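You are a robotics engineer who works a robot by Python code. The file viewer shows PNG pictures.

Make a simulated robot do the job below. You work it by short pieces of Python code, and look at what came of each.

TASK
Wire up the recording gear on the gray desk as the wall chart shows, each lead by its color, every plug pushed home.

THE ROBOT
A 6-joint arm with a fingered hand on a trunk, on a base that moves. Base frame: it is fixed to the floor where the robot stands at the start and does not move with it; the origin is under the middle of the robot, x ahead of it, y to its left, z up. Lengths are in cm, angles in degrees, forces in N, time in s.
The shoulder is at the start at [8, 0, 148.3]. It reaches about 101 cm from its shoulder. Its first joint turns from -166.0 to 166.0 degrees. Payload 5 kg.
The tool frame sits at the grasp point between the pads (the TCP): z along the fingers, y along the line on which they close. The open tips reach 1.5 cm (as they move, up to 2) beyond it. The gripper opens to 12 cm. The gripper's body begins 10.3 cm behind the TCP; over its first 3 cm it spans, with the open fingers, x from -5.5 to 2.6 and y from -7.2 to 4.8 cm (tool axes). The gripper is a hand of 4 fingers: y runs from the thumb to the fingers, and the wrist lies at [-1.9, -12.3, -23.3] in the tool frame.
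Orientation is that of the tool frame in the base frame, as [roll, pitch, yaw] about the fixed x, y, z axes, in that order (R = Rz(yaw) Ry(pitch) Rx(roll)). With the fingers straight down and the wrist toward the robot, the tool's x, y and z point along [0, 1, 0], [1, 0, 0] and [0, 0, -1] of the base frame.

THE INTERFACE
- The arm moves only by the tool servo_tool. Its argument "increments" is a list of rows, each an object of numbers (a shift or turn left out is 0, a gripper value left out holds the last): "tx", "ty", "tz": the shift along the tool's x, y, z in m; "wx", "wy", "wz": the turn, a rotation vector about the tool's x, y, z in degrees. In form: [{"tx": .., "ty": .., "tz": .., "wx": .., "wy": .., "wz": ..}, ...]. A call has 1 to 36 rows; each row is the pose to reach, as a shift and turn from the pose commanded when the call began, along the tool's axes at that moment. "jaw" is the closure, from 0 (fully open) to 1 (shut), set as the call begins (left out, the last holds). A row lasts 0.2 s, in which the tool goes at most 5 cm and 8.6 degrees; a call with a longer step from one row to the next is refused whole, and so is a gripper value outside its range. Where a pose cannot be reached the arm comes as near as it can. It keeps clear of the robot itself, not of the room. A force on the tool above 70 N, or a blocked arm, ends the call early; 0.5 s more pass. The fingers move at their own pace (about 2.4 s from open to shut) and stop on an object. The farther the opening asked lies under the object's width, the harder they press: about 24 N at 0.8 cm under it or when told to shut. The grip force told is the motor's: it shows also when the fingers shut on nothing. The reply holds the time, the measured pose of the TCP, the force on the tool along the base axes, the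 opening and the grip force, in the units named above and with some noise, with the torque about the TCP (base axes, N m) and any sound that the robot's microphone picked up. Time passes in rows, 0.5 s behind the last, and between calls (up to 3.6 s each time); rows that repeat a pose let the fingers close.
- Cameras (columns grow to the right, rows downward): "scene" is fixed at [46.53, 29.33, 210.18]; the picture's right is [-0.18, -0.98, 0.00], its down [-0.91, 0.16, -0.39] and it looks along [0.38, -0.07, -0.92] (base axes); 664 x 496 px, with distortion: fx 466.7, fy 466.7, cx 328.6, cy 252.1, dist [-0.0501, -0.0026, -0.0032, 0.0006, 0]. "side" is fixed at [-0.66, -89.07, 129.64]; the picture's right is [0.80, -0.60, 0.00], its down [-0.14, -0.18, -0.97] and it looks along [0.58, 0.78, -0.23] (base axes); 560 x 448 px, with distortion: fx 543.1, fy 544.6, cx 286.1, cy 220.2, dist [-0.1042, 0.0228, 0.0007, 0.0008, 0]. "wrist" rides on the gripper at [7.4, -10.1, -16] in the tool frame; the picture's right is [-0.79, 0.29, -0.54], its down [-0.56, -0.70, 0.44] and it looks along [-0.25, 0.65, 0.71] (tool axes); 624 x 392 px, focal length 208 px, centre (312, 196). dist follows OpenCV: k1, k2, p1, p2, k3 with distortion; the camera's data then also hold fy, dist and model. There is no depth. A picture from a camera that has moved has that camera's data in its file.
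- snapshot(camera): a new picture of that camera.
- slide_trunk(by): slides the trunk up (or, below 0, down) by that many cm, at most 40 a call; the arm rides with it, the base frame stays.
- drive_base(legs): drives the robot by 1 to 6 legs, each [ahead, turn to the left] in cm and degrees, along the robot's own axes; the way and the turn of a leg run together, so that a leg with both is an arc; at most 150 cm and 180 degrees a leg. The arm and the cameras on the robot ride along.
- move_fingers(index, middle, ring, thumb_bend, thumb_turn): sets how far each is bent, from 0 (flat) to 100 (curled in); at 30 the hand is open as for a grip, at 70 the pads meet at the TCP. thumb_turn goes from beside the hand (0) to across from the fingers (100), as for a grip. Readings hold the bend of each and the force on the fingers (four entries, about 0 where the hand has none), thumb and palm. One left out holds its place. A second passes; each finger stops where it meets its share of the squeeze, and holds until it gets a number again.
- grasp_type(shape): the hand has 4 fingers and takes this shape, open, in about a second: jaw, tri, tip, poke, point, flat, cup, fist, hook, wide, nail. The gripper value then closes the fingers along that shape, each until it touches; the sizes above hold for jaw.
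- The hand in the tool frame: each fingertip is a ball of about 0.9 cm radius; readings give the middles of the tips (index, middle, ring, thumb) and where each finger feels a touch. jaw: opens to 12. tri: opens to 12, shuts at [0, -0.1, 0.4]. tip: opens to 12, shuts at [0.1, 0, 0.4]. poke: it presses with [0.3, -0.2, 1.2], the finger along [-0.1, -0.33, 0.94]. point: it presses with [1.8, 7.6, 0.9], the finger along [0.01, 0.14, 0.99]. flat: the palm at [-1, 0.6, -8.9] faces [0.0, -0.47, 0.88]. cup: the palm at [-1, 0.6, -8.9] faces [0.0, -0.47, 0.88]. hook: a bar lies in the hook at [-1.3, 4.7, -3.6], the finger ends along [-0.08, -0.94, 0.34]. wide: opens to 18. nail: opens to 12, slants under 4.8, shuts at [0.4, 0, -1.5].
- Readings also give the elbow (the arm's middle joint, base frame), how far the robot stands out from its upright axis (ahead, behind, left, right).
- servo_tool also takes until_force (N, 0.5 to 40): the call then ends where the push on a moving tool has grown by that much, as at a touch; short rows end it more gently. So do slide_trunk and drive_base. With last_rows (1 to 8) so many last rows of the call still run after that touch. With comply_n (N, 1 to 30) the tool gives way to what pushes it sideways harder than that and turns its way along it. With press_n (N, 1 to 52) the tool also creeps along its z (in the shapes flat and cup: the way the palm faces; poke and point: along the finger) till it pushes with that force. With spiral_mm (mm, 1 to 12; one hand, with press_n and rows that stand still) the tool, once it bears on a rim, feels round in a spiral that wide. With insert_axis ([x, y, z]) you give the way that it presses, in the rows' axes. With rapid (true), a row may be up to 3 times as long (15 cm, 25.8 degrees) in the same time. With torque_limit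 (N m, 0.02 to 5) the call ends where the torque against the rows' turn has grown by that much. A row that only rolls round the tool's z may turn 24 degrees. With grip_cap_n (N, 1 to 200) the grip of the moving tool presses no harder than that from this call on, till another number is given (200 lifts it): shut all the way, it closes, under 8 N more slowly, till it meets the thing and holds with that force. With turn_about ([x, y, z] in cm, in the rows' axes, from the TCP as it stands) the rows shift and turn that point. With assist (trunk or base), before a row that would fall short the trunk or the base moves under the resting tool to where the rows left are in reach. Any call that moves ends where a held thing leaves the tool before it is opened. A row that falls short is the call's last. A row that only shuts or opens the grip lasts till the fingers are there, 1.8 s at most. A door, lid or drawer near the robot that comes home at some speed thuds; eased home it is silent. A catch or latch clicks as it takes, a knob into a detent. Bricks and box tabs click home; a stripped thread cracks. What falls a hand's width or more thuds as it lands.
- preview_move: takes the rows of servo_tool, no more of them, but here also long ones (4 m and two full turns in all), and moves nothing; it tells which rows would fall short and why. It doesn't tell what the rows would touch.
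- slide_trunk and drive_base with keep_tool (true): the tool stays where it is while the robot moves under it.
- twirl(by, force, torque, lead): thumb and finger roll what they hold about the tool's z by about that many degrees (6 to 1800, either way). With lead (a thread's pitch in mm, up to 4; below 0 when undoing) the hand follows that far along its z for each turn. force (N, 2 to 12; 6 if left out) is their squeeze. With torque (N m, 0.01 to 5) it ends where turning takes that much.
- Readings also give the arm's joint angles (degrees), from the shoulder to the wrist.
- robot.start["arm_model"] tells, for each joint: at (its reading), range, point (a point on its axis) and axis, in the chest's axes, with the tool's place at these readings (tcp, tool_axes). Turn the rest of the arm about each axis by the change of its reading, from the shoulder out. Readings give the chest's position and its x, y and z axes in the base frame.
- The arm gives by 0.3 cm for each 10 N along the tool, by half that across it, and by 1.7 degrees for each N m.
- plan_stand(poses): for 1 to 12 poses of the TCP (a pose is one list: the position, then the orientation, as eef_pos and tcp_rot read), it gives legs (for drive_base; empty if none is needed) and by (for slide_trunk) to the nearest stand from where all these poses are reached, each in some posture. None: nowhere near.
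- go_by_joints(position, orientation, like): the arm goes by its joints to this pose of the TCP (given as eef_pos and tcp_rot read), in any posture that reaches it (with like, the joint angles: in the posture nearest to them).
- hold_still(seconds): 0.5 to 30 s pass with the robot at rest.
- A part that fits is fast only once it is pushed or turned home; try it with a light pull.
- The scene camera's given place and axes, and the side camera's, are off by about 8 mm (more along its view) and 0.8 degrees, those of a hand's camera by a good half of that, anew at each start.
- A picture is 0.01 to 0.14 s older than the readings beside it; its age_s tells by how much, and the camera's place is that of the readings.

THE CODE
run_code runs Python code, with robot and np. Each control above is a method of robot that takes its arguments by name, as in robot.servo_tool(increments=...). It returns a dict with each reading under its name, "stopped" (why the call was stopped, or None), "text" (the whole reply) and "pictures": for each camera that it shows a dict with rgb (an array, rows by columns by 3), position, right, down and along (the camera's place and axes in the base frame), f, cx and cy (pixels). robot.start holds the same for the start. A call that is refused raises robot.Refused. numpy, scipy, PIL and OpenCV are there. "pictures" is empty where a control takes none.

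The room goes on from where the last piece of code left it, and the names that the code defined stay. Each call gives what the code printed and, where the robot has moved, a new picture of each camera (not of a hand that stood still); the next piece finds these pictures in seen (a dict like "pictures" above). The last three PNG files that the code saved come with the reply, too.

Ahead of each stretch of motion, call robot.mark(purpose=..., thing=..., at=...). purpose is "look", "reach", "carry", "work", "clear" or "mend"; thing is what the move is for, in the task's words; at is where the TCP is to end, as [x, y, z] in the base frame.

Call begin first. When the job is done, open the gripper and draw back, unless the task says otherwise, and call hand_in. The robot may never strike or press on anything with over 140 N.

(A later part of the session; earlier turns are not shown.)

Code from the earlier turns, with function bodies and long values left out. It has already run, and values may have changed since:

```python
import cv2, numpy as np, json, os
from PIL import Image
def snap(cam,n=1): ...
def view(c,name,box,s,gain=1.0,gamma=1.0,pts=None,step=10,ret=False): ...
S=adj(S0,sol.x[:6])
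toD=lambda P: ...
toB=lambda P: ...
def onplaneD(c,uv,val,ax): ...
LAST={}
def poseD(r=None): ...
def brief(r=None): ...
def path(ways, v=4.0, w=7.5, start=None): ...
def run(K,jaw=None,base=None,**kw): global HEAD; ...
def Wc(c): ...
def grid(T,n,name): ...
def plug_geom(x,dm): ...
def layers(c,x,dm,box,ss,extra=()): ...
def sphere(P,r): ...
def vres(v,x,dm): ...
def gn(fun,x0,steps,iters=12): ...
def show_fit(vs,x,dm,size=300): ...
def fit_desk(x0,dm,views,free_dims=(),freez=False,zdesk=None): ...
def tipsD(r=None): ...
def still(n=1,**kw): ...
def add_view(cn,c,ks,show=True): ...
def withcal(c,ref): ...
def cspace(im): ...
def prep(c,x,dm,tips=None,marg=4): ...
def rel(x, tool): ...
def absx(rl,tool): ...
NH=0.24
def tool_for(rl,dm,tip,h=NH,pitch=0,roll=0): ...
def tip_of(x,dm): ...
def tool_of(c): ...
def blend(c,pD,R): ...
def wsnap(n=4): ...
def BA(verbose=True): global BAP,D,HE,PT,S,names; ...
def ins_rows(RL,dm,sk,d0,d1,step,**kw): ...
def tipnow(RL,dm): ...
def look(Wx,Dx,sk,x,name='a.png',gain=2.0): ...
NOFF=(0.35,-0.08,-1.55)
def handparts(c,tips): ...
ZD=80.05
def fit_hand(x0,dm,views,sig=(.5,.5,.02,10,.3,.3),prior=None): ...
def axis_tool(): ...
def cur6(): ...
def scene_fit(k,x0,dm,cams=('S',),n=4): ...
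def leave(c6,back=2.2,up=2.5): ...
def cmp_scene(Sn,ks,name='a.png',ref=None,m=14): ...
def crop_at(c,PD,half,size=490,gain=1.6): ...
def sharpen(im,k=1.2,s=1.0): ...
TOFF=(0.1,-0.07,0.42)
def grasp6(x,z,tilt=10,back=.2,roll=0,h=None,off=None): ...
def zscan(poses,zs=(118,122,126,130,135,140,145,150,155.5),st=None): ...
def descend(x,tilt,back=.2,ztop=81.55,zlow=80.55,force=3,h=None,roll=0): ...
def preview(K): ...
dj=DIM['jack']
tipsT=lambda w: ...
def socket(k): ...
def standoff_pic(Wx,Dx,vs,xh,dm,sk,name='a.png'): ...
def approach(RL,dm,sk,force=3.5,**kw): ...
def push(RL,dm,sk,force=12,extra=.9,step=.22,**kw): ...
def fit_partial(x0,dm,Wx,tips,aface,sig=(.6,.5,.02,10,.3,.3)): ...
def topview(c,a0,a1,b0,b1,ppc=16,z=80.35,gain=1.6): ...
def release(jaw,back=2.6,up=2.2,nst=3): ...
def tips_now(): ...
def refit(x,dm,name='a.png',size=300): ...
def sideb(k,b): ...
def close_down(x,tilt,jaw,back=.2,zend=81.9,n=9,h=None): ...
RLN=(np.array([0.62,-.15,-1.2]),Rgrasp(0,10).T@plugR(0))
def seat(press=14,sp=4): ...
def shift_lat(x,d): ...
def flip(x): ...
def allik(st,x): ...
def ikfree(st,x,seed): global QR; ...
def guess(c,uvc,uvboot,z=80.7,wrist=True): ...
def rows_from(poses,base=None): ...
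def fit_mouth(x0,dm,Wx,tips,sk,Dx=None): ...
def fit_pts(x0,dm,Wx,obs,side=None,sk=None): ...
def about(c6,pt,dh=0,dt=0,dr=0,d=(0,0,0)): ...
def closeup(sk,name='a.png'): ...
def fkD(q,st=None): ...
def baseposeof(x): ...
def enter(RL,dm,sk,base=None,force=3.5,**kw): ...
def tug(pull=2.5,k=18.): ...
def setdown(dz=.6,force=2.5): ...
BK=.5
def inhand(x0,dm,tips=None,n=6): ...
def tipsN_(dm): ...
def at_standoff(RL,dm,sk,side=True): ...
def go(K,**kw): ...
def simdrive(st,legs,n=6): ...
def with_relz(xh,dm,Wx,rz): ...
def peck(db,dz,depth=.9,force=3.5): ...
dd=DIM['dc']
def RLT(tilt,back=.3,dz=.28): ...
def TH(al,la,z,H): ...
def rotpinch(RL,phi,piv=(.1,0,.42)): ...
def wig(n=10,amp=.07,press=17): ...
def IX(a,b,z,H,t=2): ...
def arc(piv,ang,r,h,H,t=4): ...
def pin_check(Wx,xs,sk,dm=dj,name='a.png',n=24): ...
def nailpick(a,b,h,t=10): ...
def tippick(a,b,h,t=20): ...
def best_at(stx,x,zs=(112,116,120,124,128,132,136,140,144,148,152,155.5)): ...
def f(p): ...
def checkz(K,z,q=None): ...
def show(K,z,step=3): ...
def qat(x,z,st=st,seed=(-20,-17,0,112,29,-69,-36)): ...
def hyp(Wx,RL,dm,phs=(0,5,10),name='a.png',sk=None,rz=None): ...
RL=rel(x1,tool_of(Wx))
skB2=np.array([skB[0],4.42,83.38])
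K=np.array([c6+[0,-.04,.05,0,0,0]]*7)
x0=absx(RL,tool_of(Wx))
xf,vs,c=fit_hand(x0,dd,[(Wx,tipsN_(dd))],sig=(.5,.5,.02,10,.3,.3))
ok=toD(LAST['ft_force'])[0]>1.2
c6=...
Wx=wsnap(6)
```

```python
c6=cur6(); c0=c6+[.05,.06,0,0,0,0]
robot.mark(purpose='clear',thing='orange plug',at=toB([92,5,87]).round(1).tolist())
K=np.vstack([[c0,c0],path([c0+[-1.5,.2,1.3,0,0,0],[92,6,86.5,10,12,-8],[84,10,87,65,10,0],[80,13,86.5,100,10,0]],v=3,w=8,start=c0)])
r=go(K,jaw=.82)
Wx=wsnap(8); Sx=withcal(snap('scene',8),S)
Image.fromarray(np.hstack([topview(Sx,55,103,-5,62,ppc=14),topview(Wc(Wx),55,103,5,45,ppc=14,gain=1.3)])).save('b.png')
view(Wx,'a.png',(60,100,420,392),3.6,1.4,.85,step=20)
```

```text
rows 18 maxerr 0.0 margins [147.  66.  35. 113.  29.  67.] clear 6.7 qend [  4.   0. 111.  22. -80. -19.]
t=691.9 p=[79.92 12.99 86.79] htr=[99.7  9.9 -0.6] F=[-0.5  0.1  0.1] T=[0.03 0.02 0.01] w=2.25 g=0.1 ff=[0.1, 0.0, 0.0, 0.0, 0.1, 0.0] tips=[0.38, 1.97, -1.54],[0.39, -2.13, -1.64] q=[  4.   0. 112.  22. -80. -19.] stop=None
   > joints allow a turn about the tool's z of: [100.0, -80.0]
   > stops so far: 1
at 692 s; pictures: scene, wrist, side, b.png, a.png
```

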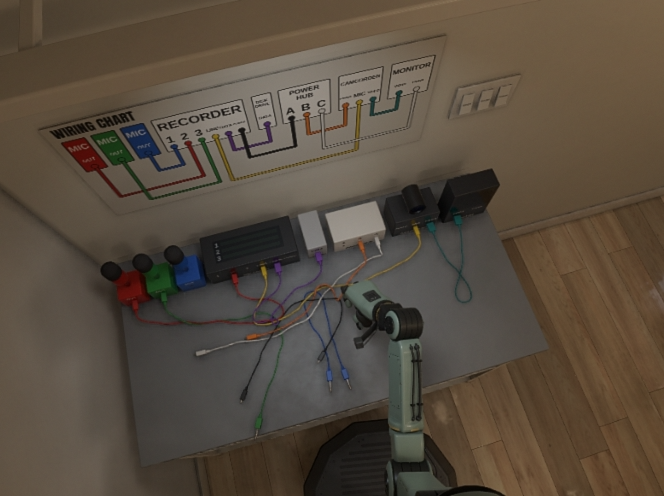

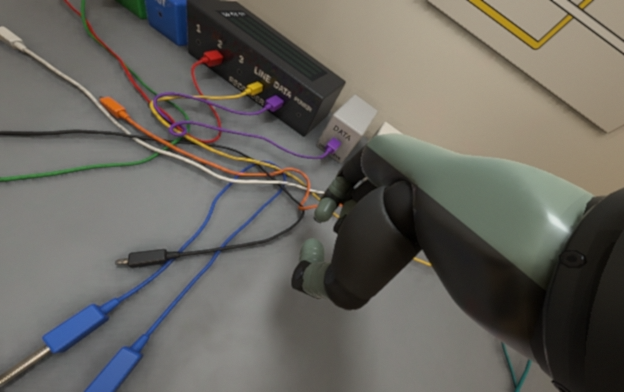

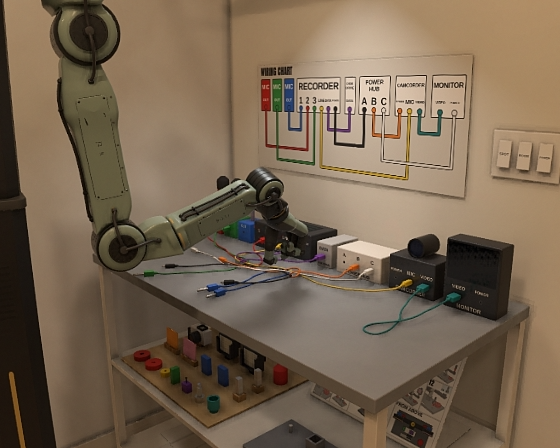

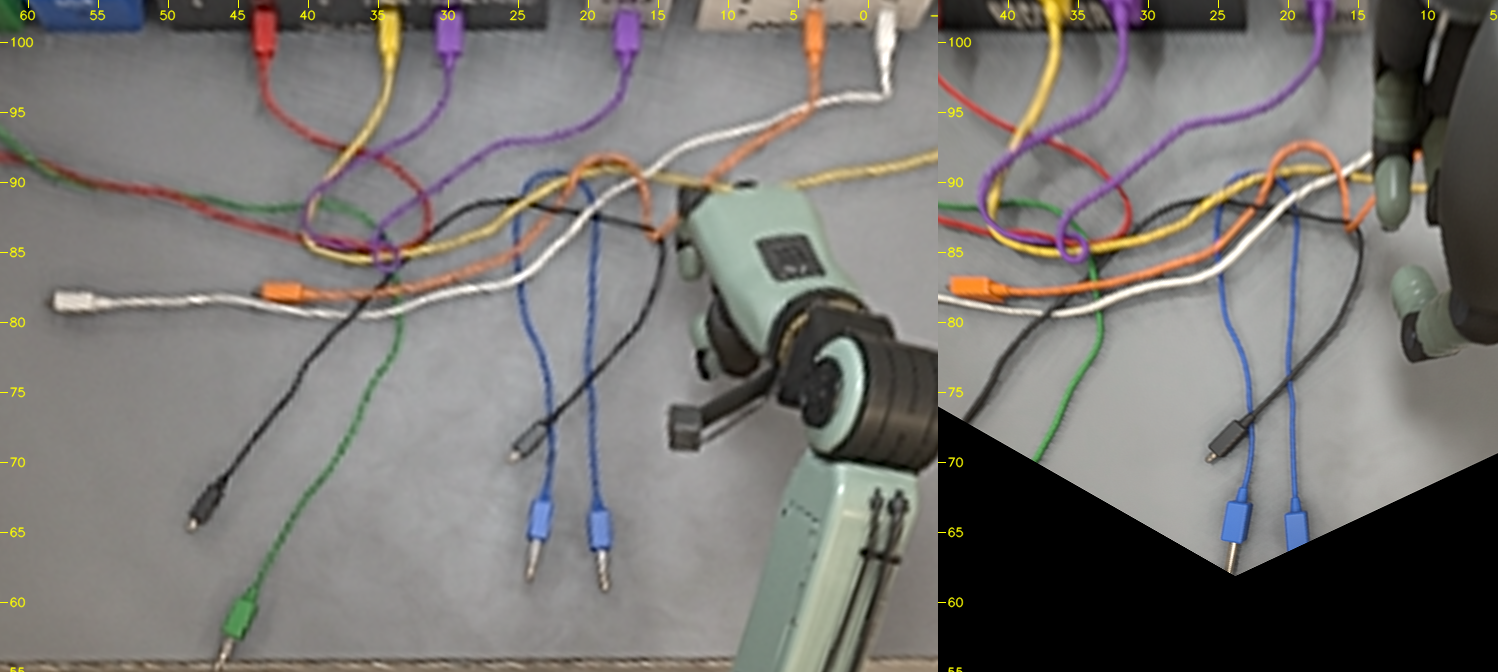

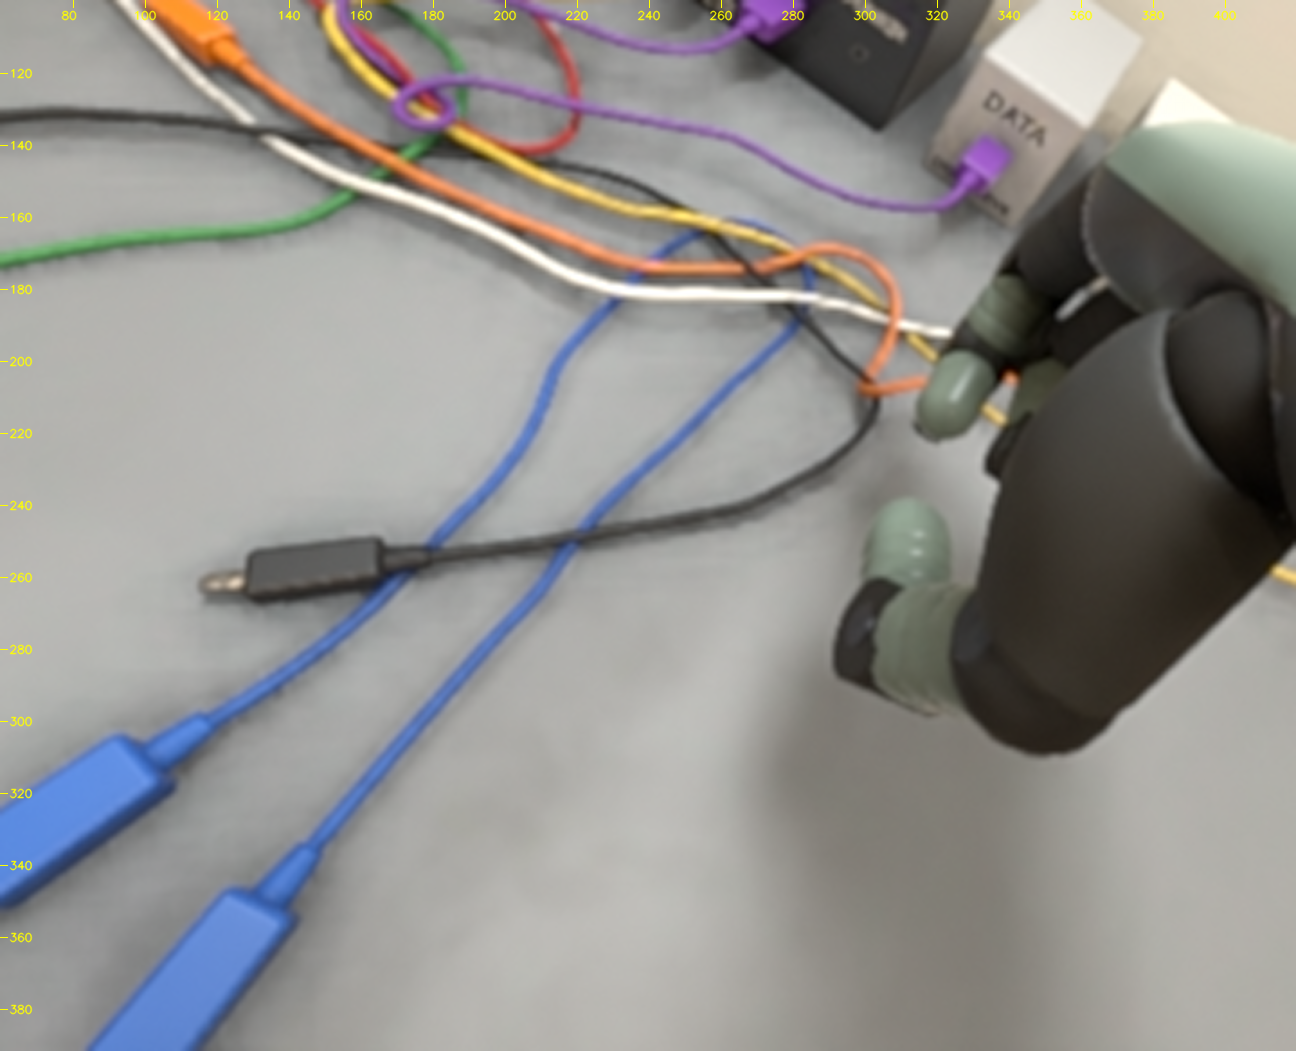

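```python
Wx=wsnap(24); Ws=dict(Wx); Ws['rgb']=sharpen(Wx['rgb'].astype(np.float32),.7)
i1=view(Ws,'',(240,150,330,225),9,1.5,.8,ret=True,step=10); i2=view(Ws,'',(115,110,205,185),9,1.7,.75,ret=True,step=10)
Image.fromarray(np.hstack([i2,i1])).save('a.png')
```

```text
at 692 s; pictures: a.png
```

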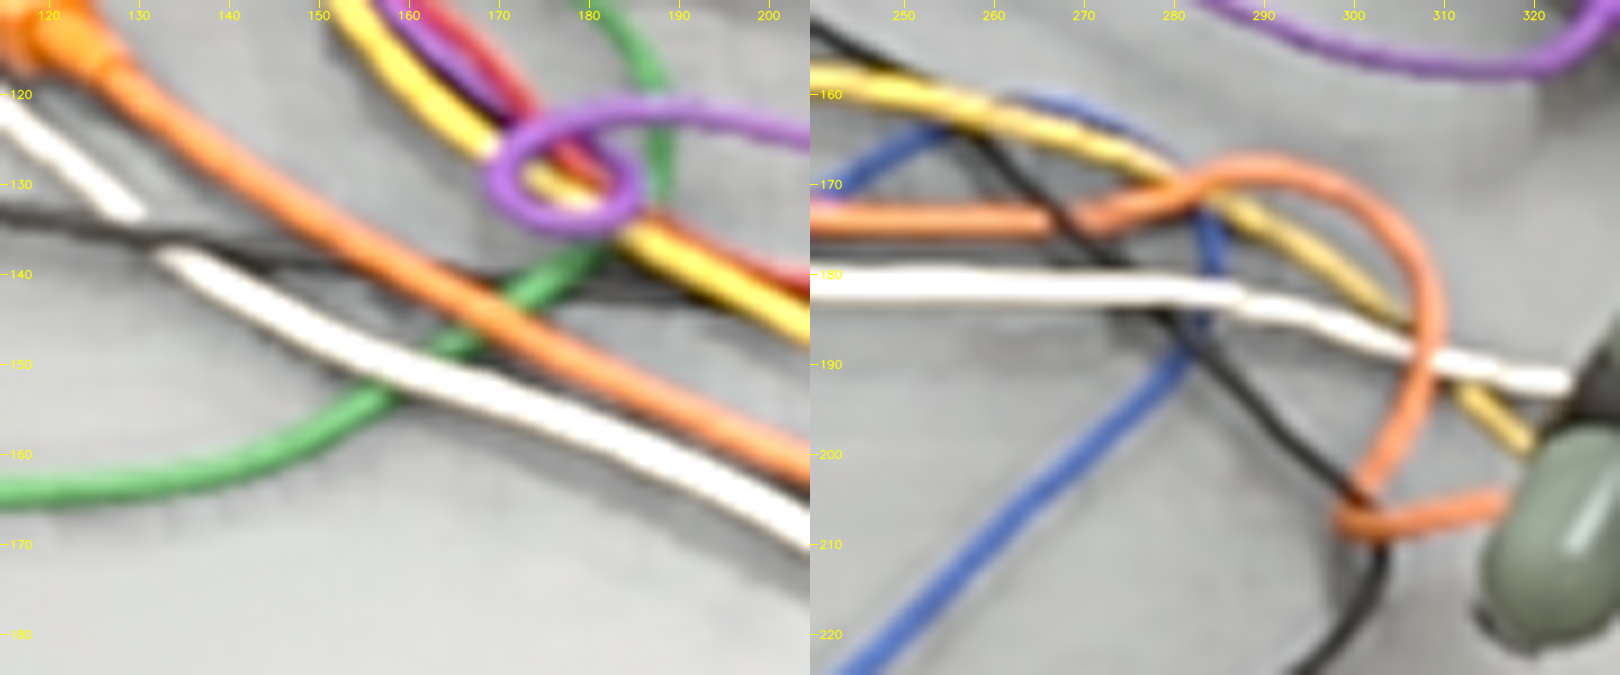

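```python
xk1,_,vs=fit_desk(np.array([71.6,24.1,80.525,137,0,0]),dd,[(Wx,tips_now())],zdesk=ZD); print(xk1.round(2))
uk=np.array([np.cos(np.radians(xk1[3])),np.sin(np.radians(xk1[3]))]); lk=np.array([-uk[1],uk[0]])
for uv in ((185,246),(175,256),(165,265),(155,273),(145,280),(135,287),(125,293)):
    q=np.ravel(onplaneD(Wc(Wx),uv,80.23,2))[:2]-xk1[:2]; print(uv,round(q@uk,2),round(q@lk,2))
Hv=grasp6(xk1,82.4,14,back=.3)
robot.mark(purpose='reach',thing='black plug',at=toB(grasp6(xk1,80.6,14,0)[:3]).round(1).tolist())
K=path([[75,20.5,83.5,128,13,0],Hv],v=2,w=6); show(K,141)
r=go(K,jaw=.85)
xk1,Wx=refit(xk1,dd,'a.png'); view(Wx,'b.png',(220,170,400,320),5,1.5,.85,step=20)
```

```text
[ 71.67  24.13  80.52 134.17   0.     0.  ]
(185, 246) -2.8 -0.92
(175, 256) -2.0 0.0
(165, 265) -1.25 0.76
(155, 273) -0.54 1.38
(145, 280) 0.13 1.87
(135, 287) 0.77 2.33
(125, 293) 1.37 2.69
rows 10 maxerr 0.0 margins [160.  63.  36. 128.  27. 128.] clear 13.0 qend [ -3.  -3. 104.  36. -86. -44.]
   J2min -3.0 J4 104.0 111.0 J6 -88.0
rows 10 maxerr 0.0 margins [160.  63.  36. 128.  28. 128.] clear 13.0 qend [ -3.  -3. 104.  36. -86. -44.]
t=694.2 p=[71.79 23.81 80.68] htr=[134.   14.2   0. ] F=[-0.6 -0.2 -0.7] T=[-0.01  0.03  0.  ] w=1.84 g=0.0 ff=[0.0, 0.0, 0.0, 0.1, 0.0, 0.0] tips=[0.48, 1.85, -1.52],[0.31, -1.93, -1.62] q=[ -3.  -3. 104.  36. -86. -44.] stop=None
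   > joints allow a turn about the tool's z of: [120.0, -60.0]
   > stops so far: 1
refit [ 71.69  24.06  80.52 136.61   0.     0.  ] moved [ 0.01 -0.07  2.44]
at 694 s; pictures: scene, wrist, side, a.png, b.png
```

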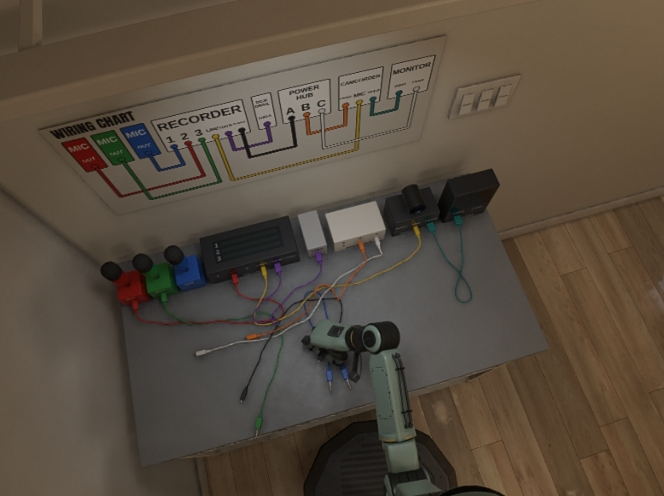

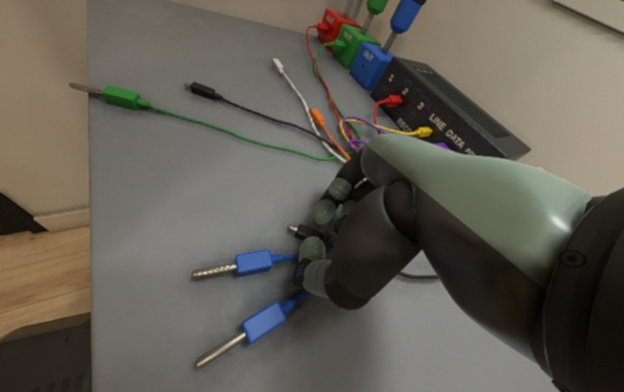

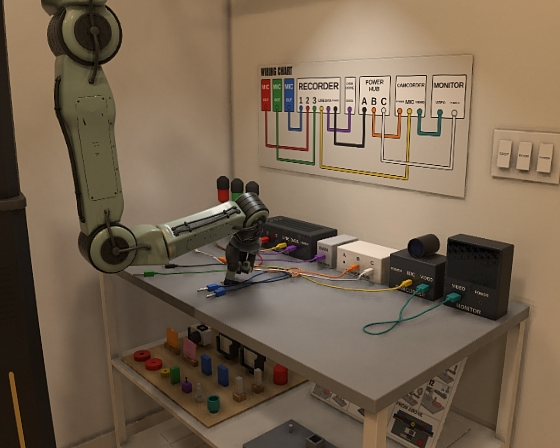

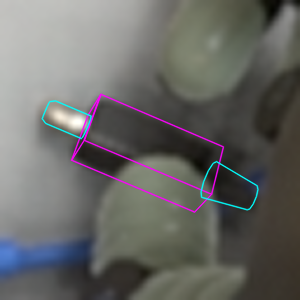

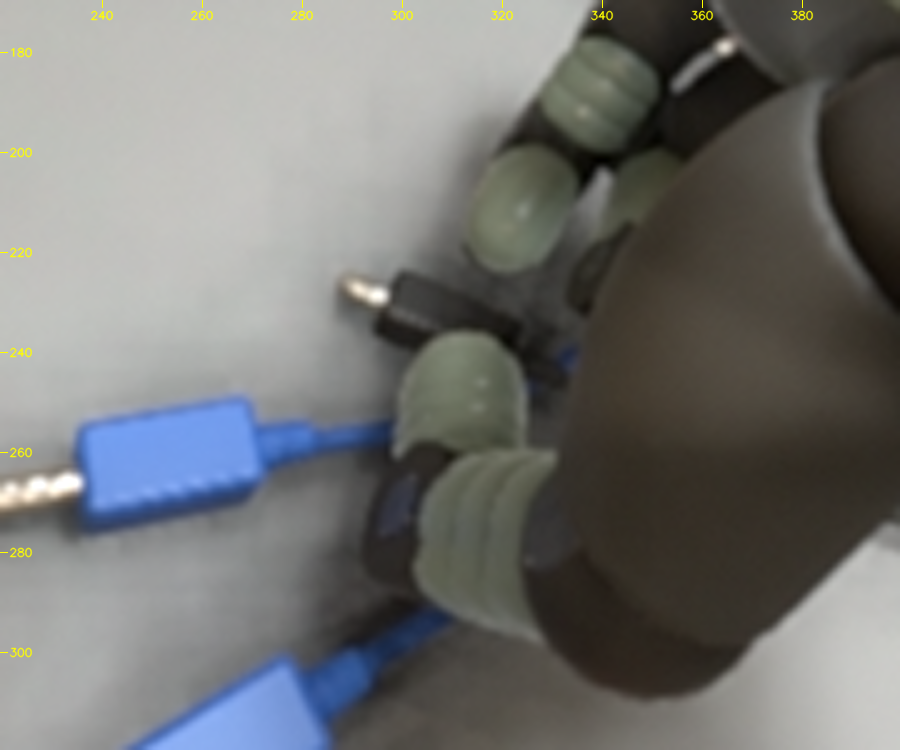

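```python
robot.mark(purpose='work',thing='black plug: nudge it off the blue cord',at=toB([73,27.7,79.7]).round(1).tolist())
A=grasp6(xk1,81.33,14,back=.3); 
xn=xk1.copy(); xn[:2]+=[1.6,3.9]; B=grasp6(xn,81.33,14,back=.3,h=xk1[3]-6)
c6=cur6(); K=np.vstack([[c6+(A-c6)*f for f in (.3,.6,.85,1)],path([B],v=.7,w=3,start=A)])
r=run(K,until_force=3.5)
xn[3]-=8; xk1,Wx=refit(xn,dd,'a.png'); view(Wx,'b.png',(220,170,400,320),5,1.5,.85,step=20)
```

```text
t=696.9 p=[72.97 26.39 79.73] htr=[1.33e+02 1.44e+01 1.00e-01] F=[ 0.5  0.4 -0.2] T=[0.   0.02 0.  ] w=1.85 g=0.0 ff=[0.1, 0.0, 0.0, 0.0, 0.0, 0.1] tips=[0.48, 1.85, -1.52],[0.27, -1.9, -1.71] q=[ -7.  -2. 101.  35. -82. -41.] stop=stopped in row 10: the force on the tool changed by as much as was asked; the commanded pose now lies on the row's line, as far along as the tool got
   > joints allow a turn about the tool's z of: [120.0, -70.0]
   > stops so far: 1
   > stopped in row 10: the force on the tool changed by as much as was asked; the commanded pose now lies on the row's line, as far along as the tool got
refit [ 74.02  28.03  80.52 161.51   0.     0.  ] moved [ 0.73  0.06 32.9 ]
at 697 s; pictures: scene, wrist, side, a.png, b.png
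```

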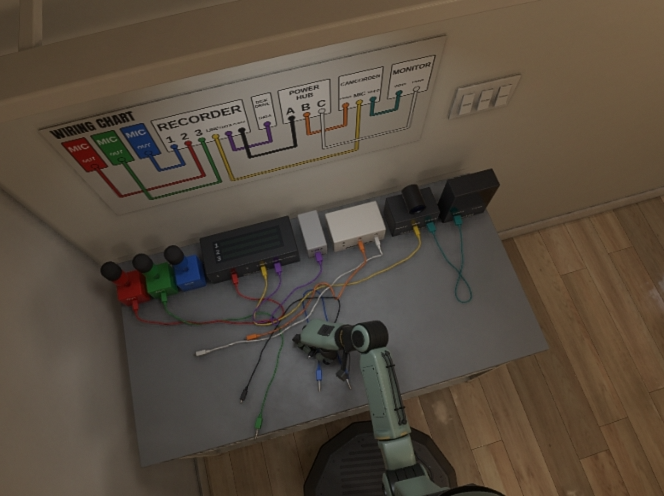

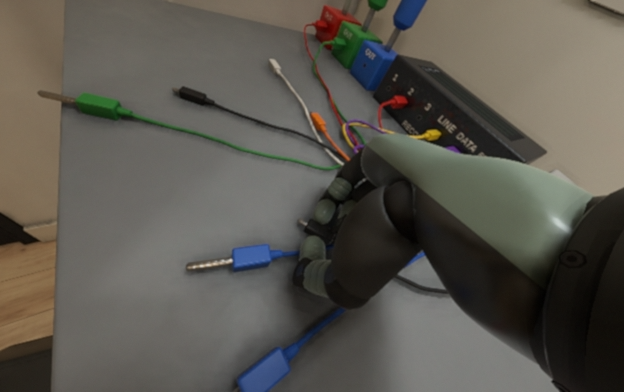

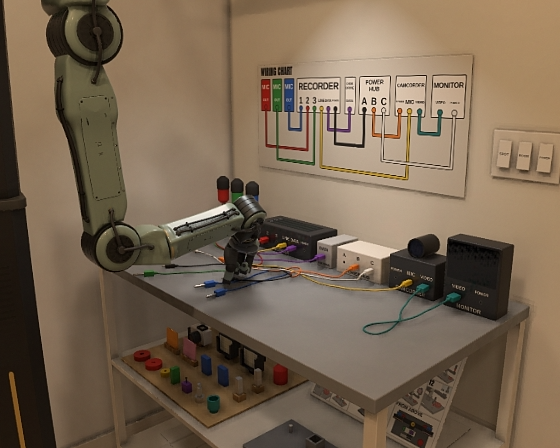

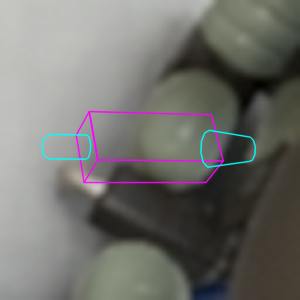

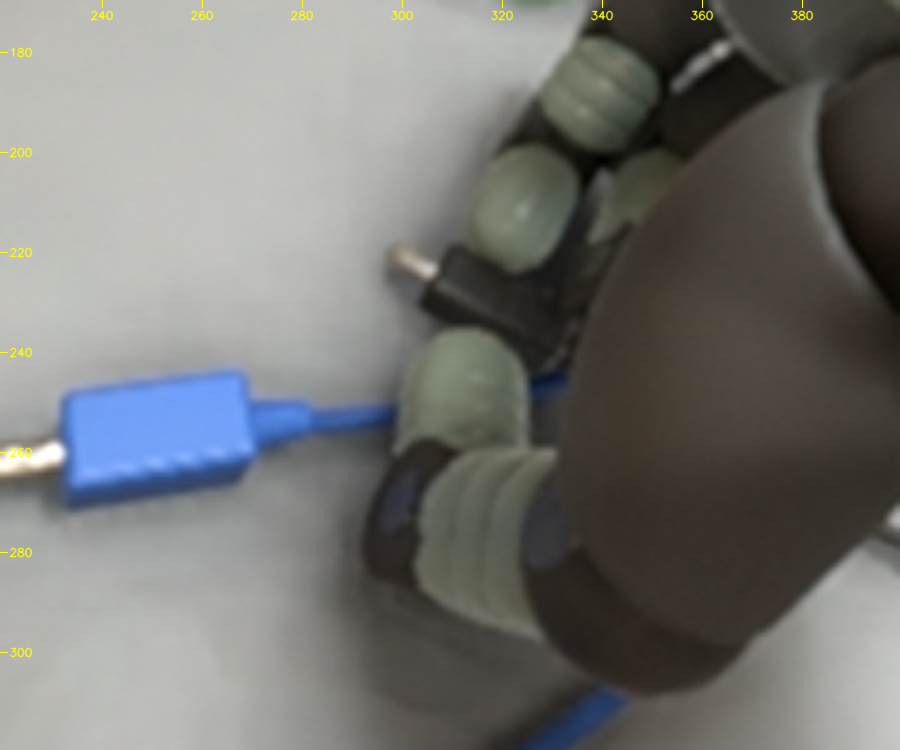

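```python
Wx=wsnap(10); p=np.ravel(onplaneD(Wc(Wx),(299,221),80.52,2)); q=np.ravel(onplaneD(Wc(Wx),(306.5,225.5),80.52,2)); print(p,q)
x0=np.array([0,0,80.525,126,0,0.]); x0[:2]=p[:2]-2.2*np.array([np.cos(np.radians(126)),np.sin(np.radians(126))])
xk1,_,vs=fit_desk(x0,dd,[(Wx,tips_now())],zdesk=ZD); print(x0.round(2),xk1.round(2))
xb2,_,vs2=fit_desk(guess(Wx,(250,258),(275,254)),dj,[(Wx,tips_now())],zdesk=ZD); print(xb2.round(2))
xb1,_,vs3=fit_desk(guess(Wx,(263,373),(290,350)),dj,[(Wx,tips_now())],zdesk=ZD); print(xb1.round(2))
grid(show_fit(vs,xk1,dd,380)+show_fit(vs2,xb2,dj,380)+show_fit(vs3,xb1,dj,380),3,'a.png')
uk=np.array([np.cos(np.radians(xk1[3])),np.sin(np.radians(xk1[3]))]); lk=np.array([-uk[1],uk[0]])
for uv,z in (((282,253),80.65),((298,251.5),80.6),((326,247),80.4),((333,245.5),80.3)):
    q=np.ravel(onplaneD(Wc(Wx),uv,z,2))[:2]; print(uv,q.round(2),round((q-xk1[:2])@uk,2),round((q-xk1[:2])@lk,2))
p,R=poseD(); t_=p+R@np.array(LAST['fingertips'][3]); print('thumb',t_.round(2),(t_[:2]-xk1[:2])@uk,(t_[:2]-xk1[:2])@lk)
```

```text
[72.00449146 27.99529416 80.52      ] [72.49067441 27.32987015 80.52      ]
[ 73.3   26.22  80.53 126.     0.     0.  ] [ 73.5   26.42  80.52 133.26   0.     0.  ]
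[ 66.78  26.29  80.68 166.91   0.     0.  ]
[  65.11   19.3    80.68 -174.51    0.      0.  ]
(282, 253) [69.19 25.72] 2.45 3.62
(298, 251.5) [70.54 25.34] 1.24 2.89
(326, 247) [73.31 24.79] -1.05 1.26
(333, 245.5) [74.12 24.68] -1.69 0.74
thumb [71.69 24.98 81.46] 0.18999078472246714 2.3106094883175174
at 697 s; pictures: a.png
```

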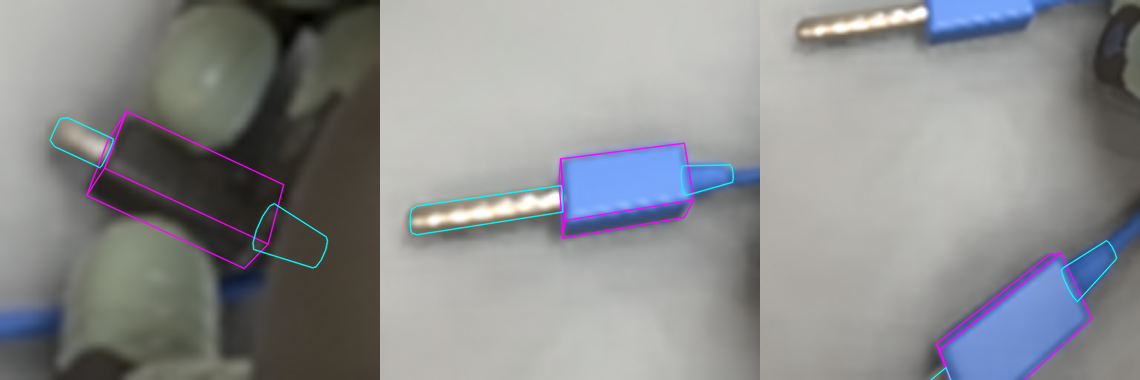

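```python
import inspect
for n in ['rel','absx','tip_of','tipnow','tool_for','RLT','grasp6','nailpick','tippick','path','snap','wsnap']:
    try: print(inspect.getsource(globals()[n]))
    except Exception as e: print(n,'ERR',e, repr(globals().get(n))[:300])
print('RLN', RLN, 'BK', BK, 'dd', dd, 'dj', dj)
Sx=withcal(snap('scene',16),S)
Image.fromarray(topview(Sx,54,104,-2,66,ppc=16)).save('a.png')
Wx=wsnap(8); view(Wx,'b.png',(0,0,624,392),2,1.5,.8)
```

```text
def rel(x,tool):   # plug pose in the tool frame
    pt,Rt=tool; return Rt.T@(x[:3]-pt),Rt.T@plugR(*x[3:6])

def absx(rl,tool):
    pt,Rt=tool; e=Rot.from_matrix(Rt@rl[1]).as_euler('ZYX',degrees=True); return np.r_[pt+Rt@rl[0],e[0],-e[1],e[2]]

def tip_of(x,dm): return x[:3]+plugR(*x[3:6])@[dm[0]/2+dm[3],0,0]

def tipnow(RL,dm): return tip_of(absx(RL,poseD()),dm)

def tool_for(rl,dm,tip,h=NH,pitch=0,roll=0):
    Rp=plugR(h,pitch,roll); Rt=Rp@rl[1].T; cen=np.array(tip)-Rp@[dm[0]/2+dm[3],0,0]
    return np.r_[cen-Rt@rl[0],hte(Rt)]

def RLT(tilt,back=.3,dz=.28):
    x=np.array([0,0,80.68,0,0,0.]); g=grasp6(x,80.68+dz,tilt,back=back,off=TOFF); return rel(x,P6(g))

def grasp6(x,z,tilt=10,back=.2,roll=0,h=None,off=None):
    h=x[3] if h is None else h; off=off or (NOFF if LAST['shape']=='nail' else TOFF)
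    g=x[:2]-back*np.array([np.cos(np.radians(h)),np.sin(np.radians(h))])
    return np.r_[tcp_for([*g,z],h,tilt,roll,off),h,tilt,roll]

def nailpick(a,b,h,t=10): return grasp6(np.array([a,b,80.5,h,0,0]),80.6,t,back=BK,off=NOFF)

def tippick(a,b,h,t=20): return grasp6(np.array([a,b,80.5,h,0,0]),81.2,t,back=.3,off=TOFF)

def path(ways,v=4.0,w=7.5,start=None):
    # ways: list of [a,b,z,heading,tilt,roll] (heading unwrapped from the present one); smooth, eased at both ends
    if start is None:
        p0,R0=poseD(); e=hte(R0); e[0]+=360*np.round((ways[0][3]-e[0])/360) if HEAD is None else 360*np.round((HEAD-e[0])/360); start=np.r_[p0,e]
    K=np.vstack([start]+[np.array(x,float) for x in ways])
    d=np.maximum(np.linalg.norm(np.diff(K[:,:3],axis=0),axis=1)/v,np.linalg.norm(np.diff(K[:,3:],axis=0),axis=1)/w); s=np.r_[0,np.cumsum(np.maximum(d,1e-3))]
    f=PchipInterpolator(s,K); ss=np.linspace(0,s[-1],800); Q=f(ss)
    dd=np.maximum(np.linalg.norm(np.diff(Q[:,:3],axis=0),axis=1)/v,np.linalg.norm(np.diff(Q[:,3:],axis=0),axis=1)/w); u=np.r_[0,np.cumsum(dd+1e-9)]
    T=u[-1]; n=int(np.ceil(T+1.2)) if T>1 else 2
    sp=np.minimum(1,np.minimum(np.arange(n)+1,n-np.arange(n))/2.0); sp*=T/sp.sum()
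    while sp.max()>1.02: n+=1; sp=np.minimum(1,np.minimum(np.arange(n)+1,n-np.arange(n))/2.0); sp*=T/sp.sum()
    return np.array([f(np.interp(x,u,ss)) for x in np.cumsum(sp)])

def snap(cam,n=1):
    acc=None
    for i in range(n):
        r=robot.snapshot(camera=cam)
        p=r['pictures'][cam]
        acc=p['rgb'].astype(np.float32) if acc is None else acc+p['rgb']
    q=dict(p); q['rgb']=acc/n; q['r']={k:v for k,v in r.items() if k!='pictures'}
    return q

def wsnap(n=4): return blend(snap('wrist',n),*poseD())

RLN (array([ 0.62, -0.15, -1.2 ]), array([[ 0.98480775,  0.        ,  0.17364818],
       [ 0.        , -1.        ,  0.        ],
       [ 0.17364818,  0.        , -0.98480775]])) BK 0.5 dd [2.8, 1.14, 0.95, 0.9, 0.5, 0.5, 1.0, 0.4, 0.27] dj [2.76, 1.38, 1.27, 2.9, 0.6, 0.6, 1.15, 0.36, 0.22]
at 697 s; pictures: a.png, b.png
```

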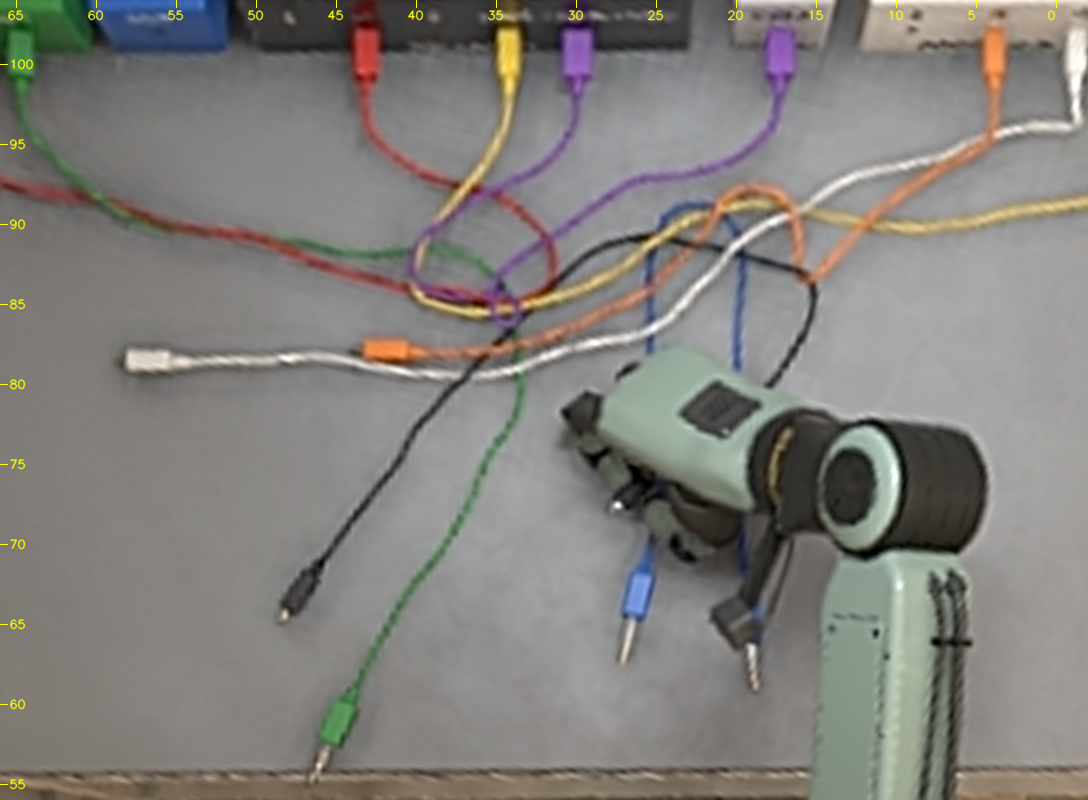

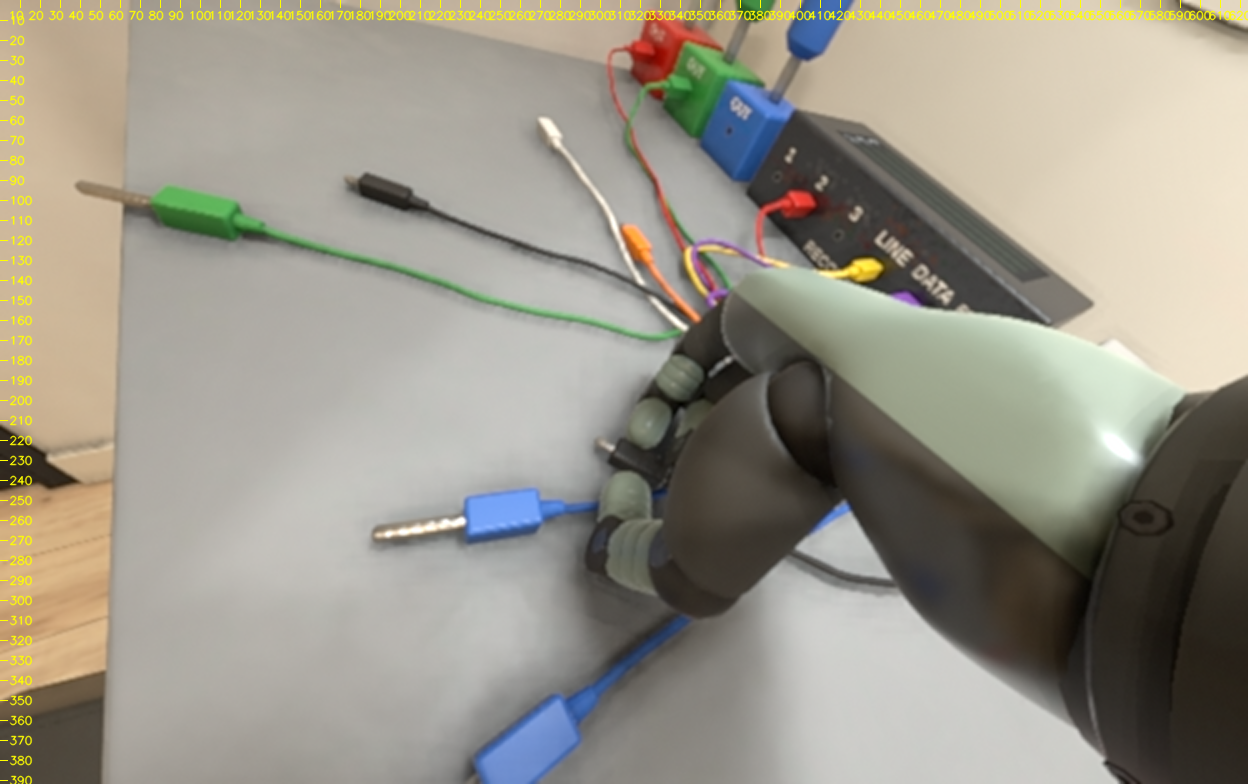

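```python
Ws=dict(Wx); Ws['rgb']=sharpen(Wx['rgb'].astype(np.float32),.7)
view(Ws,'a.png',(260,180,380,300),8,2.0,.7,step=10)
Image.fromarray(topview(Sx,62,84,14,38,ppc=40,gain=2.0)).save('b.png')
brief(); print(NOFF,TOFF,NH)
for n in ['RD','PCT']: print(n,globals()[n])
```

```text
t=696.9 p=[72.97 26.39 79.73] htr=[1.33e+02 1.44e+01 1.00e-01] F=[ 0.5  0.4 -0.2] T=[0.   0.02 0.  ] w=1.85 g=0.0 ff=[0.1, 0.0, 0.0, 0.0, 0.0, 0.1] tips=[0.48, 1.85, -1.52],[0.27, -1.9, -1.71] q=[ -7.  -2. 101.  35. -82. -41.] stop=stopped in row 10: the force on the tool changed by as much as was asked; the commanded pose now lies on the row's line, as far along as the tool got
   > joints allow a turn about the tool's z of: [120.0, -70.0]
   > stops so far: 1
   > stopped in row 10: the force on the tool changed by as much as was asked; the commanded pose now lies on the row's line, as far along as the tool got
(0.35, -0.08, -1.55) (0.1, -0.07, 0.42) 0.24
RD [[ 0.99547946 -0.09497707  0.        ]
 [ 0.09497707  0.99547946  0.        ]
 [ 0.          0.          1.        ]]
PCT [  7.41 -10.13 -16.01]
at 697 s; pictures: a.png, b.png
```

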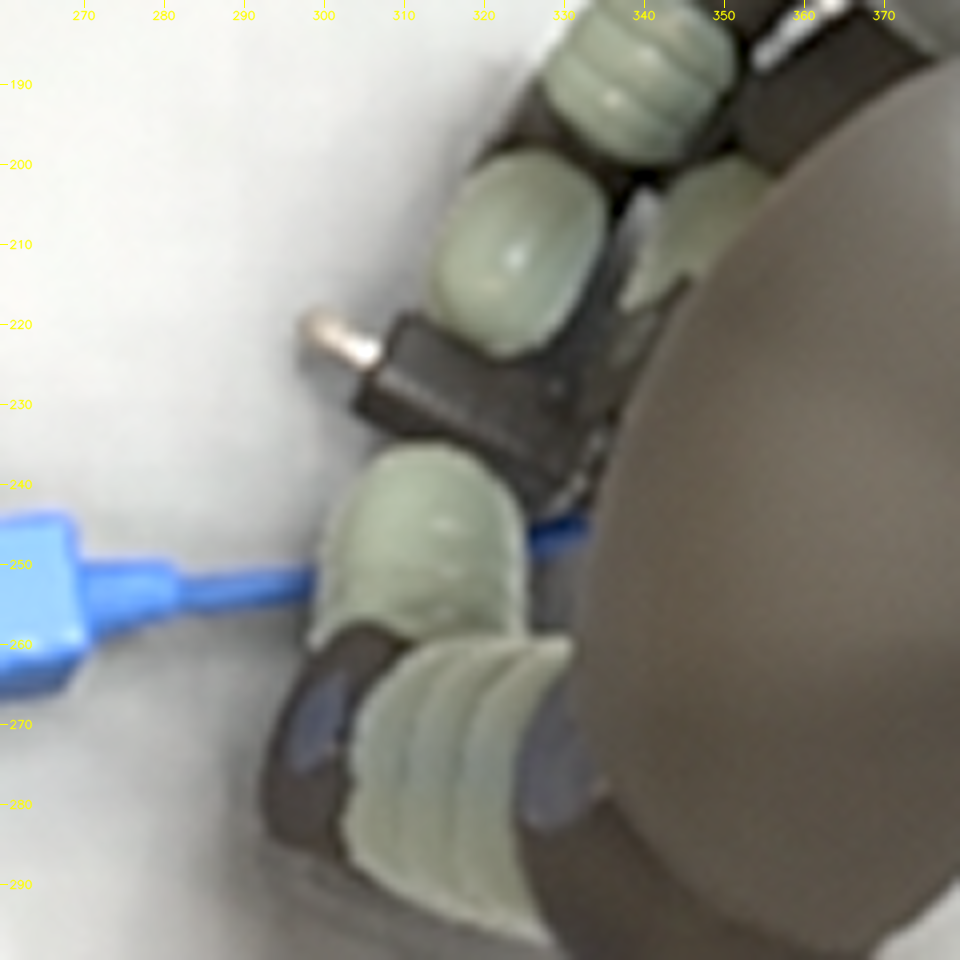

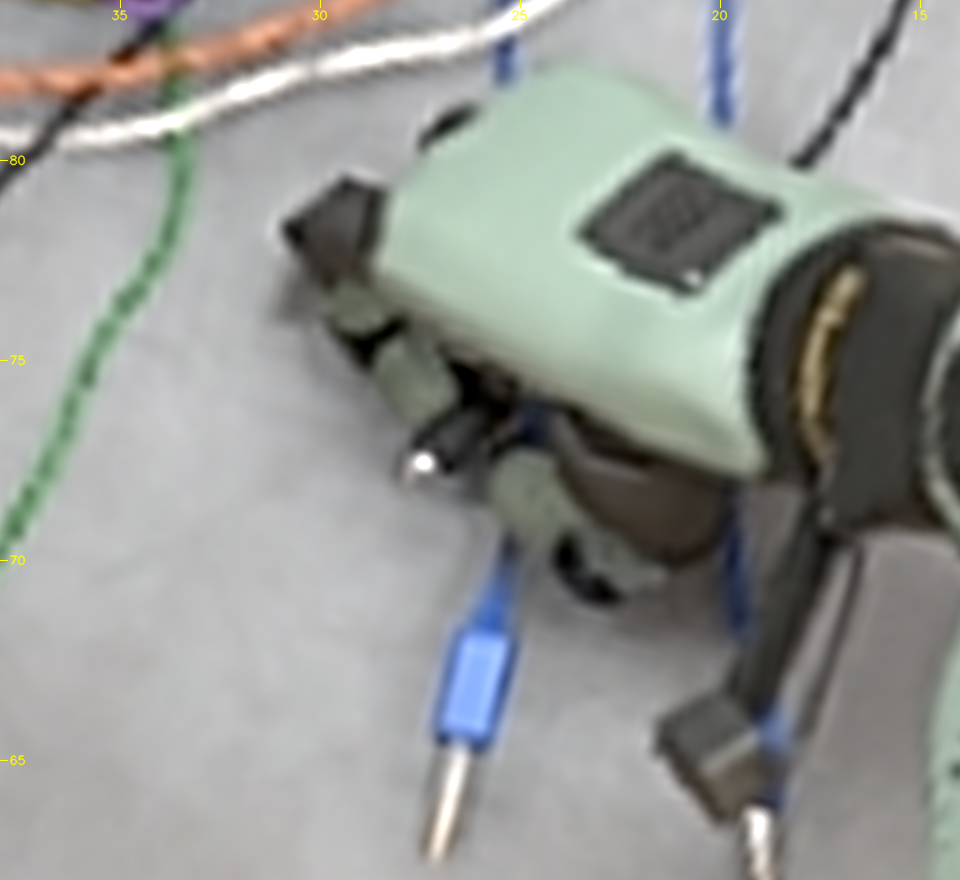

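```python
x,Wx=refit(xk1,dd,name=None)
xk1=x
u=np.array([np.cos(np.radians(x[3])),np.sin(np.radians(x[3]))]); l=np.array([-u[1],u[0]])
xs=x.copy(); xs[:2]-=.08*l
c6=cur6()
A=grasp6(xs,81.95,14,back=-.8); B=grasp6(xs,80.6,14,back=-.8)
up=c6.copy(); up[2]=A[2]
K=np.array([c6+(up-c6)*.6,up,(up+A)/2,A])
print(K.round(2),B.round(2))
robot.mark(purpose='mend',thing='black plug (get the thumb off the blue lead)',at=toB(B[:3]).round(1).tolist())
run(K[:2]); run(np.array([K[2],K[3]]),jaw=.883)
Wx=wsnap(8); Ws=dict(Wx); Ws['rgb']=sharpen(Wx['rgb'].astype(np.float32),.7)
view(Ws,'a.png',(260,180,380,300),8,2.0,.7,step=10)
x2,_=refit(xk1,dd,name='b.png')
```

```text
refit [ 73.51  26.43  80.52 133.57   0.     0.  ] moved [0.01 0.01 0.3 ]
[[7.2970e+01 2.6390e+01 8.0110e+01 1.3297e+02 1.4400e+01 1.0000e-01]
 [7.2970e+01 2.6390e+01 8.0360e+01 1.3297e+02 1.4400e+01 1.0000e-01]
 [7.3010e+01 2.6770e+01 8.0360e+01 1.3327e+02 1.4200e+01 5.0000e-02]
 [7.3050e+01 2.7140e+01 8.0360e+01 1.3357e+02 1.4000e+01 0.0000e+00]] [ 73.05  27.14  79.01 133.57  14.     0.  ]
t=697.6 p=[72.84 26.47 80.47] htr=[1.332e+02 1.450e+01 1.000e-01] F=[-0.9 -0.1 -0.2] T=[0.05 0.02 0.02] w=1.84 g=0.0 ff=[0.1, 0.0, 0.0, 0.0, 0.0, 0.0] tips=[0.48, 1.85, -1.52],[0.24, -1.83, -1.65] q=[ -7.  -2. 102.  35. -83. -40.] stop=None
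   > joints allow a turn about the tool's z of: [120.0, -70.0]
   > stops so far: 1
t=698.6 p=[73.21 27.05 80.3 ] htr=[133.4  13.6   0.3] F=[0.1 0.2 0.5] T=[-0.02  0.03 -0.02] w=1.42 g=0.1 ff=[0.0, 0.1, 0.1, 0.0, 0.1, 0.0] tips=[0.48, 1.55, -1.48],[0.29, -1.75, -1.73] q=[ -9.  -2. 102.  34. -82. -40.] stop=None
   > joints allow a turn about the tool's z of: [120.0, -70.0]
   > stops so far: 1
refit [ 73.9   26.83  80.52 150.56   0.     0.  ] moved [ 0.39  0.4  17.  ]
at 699 s; pictures: scene, wrist, side, a.png, b.png
```

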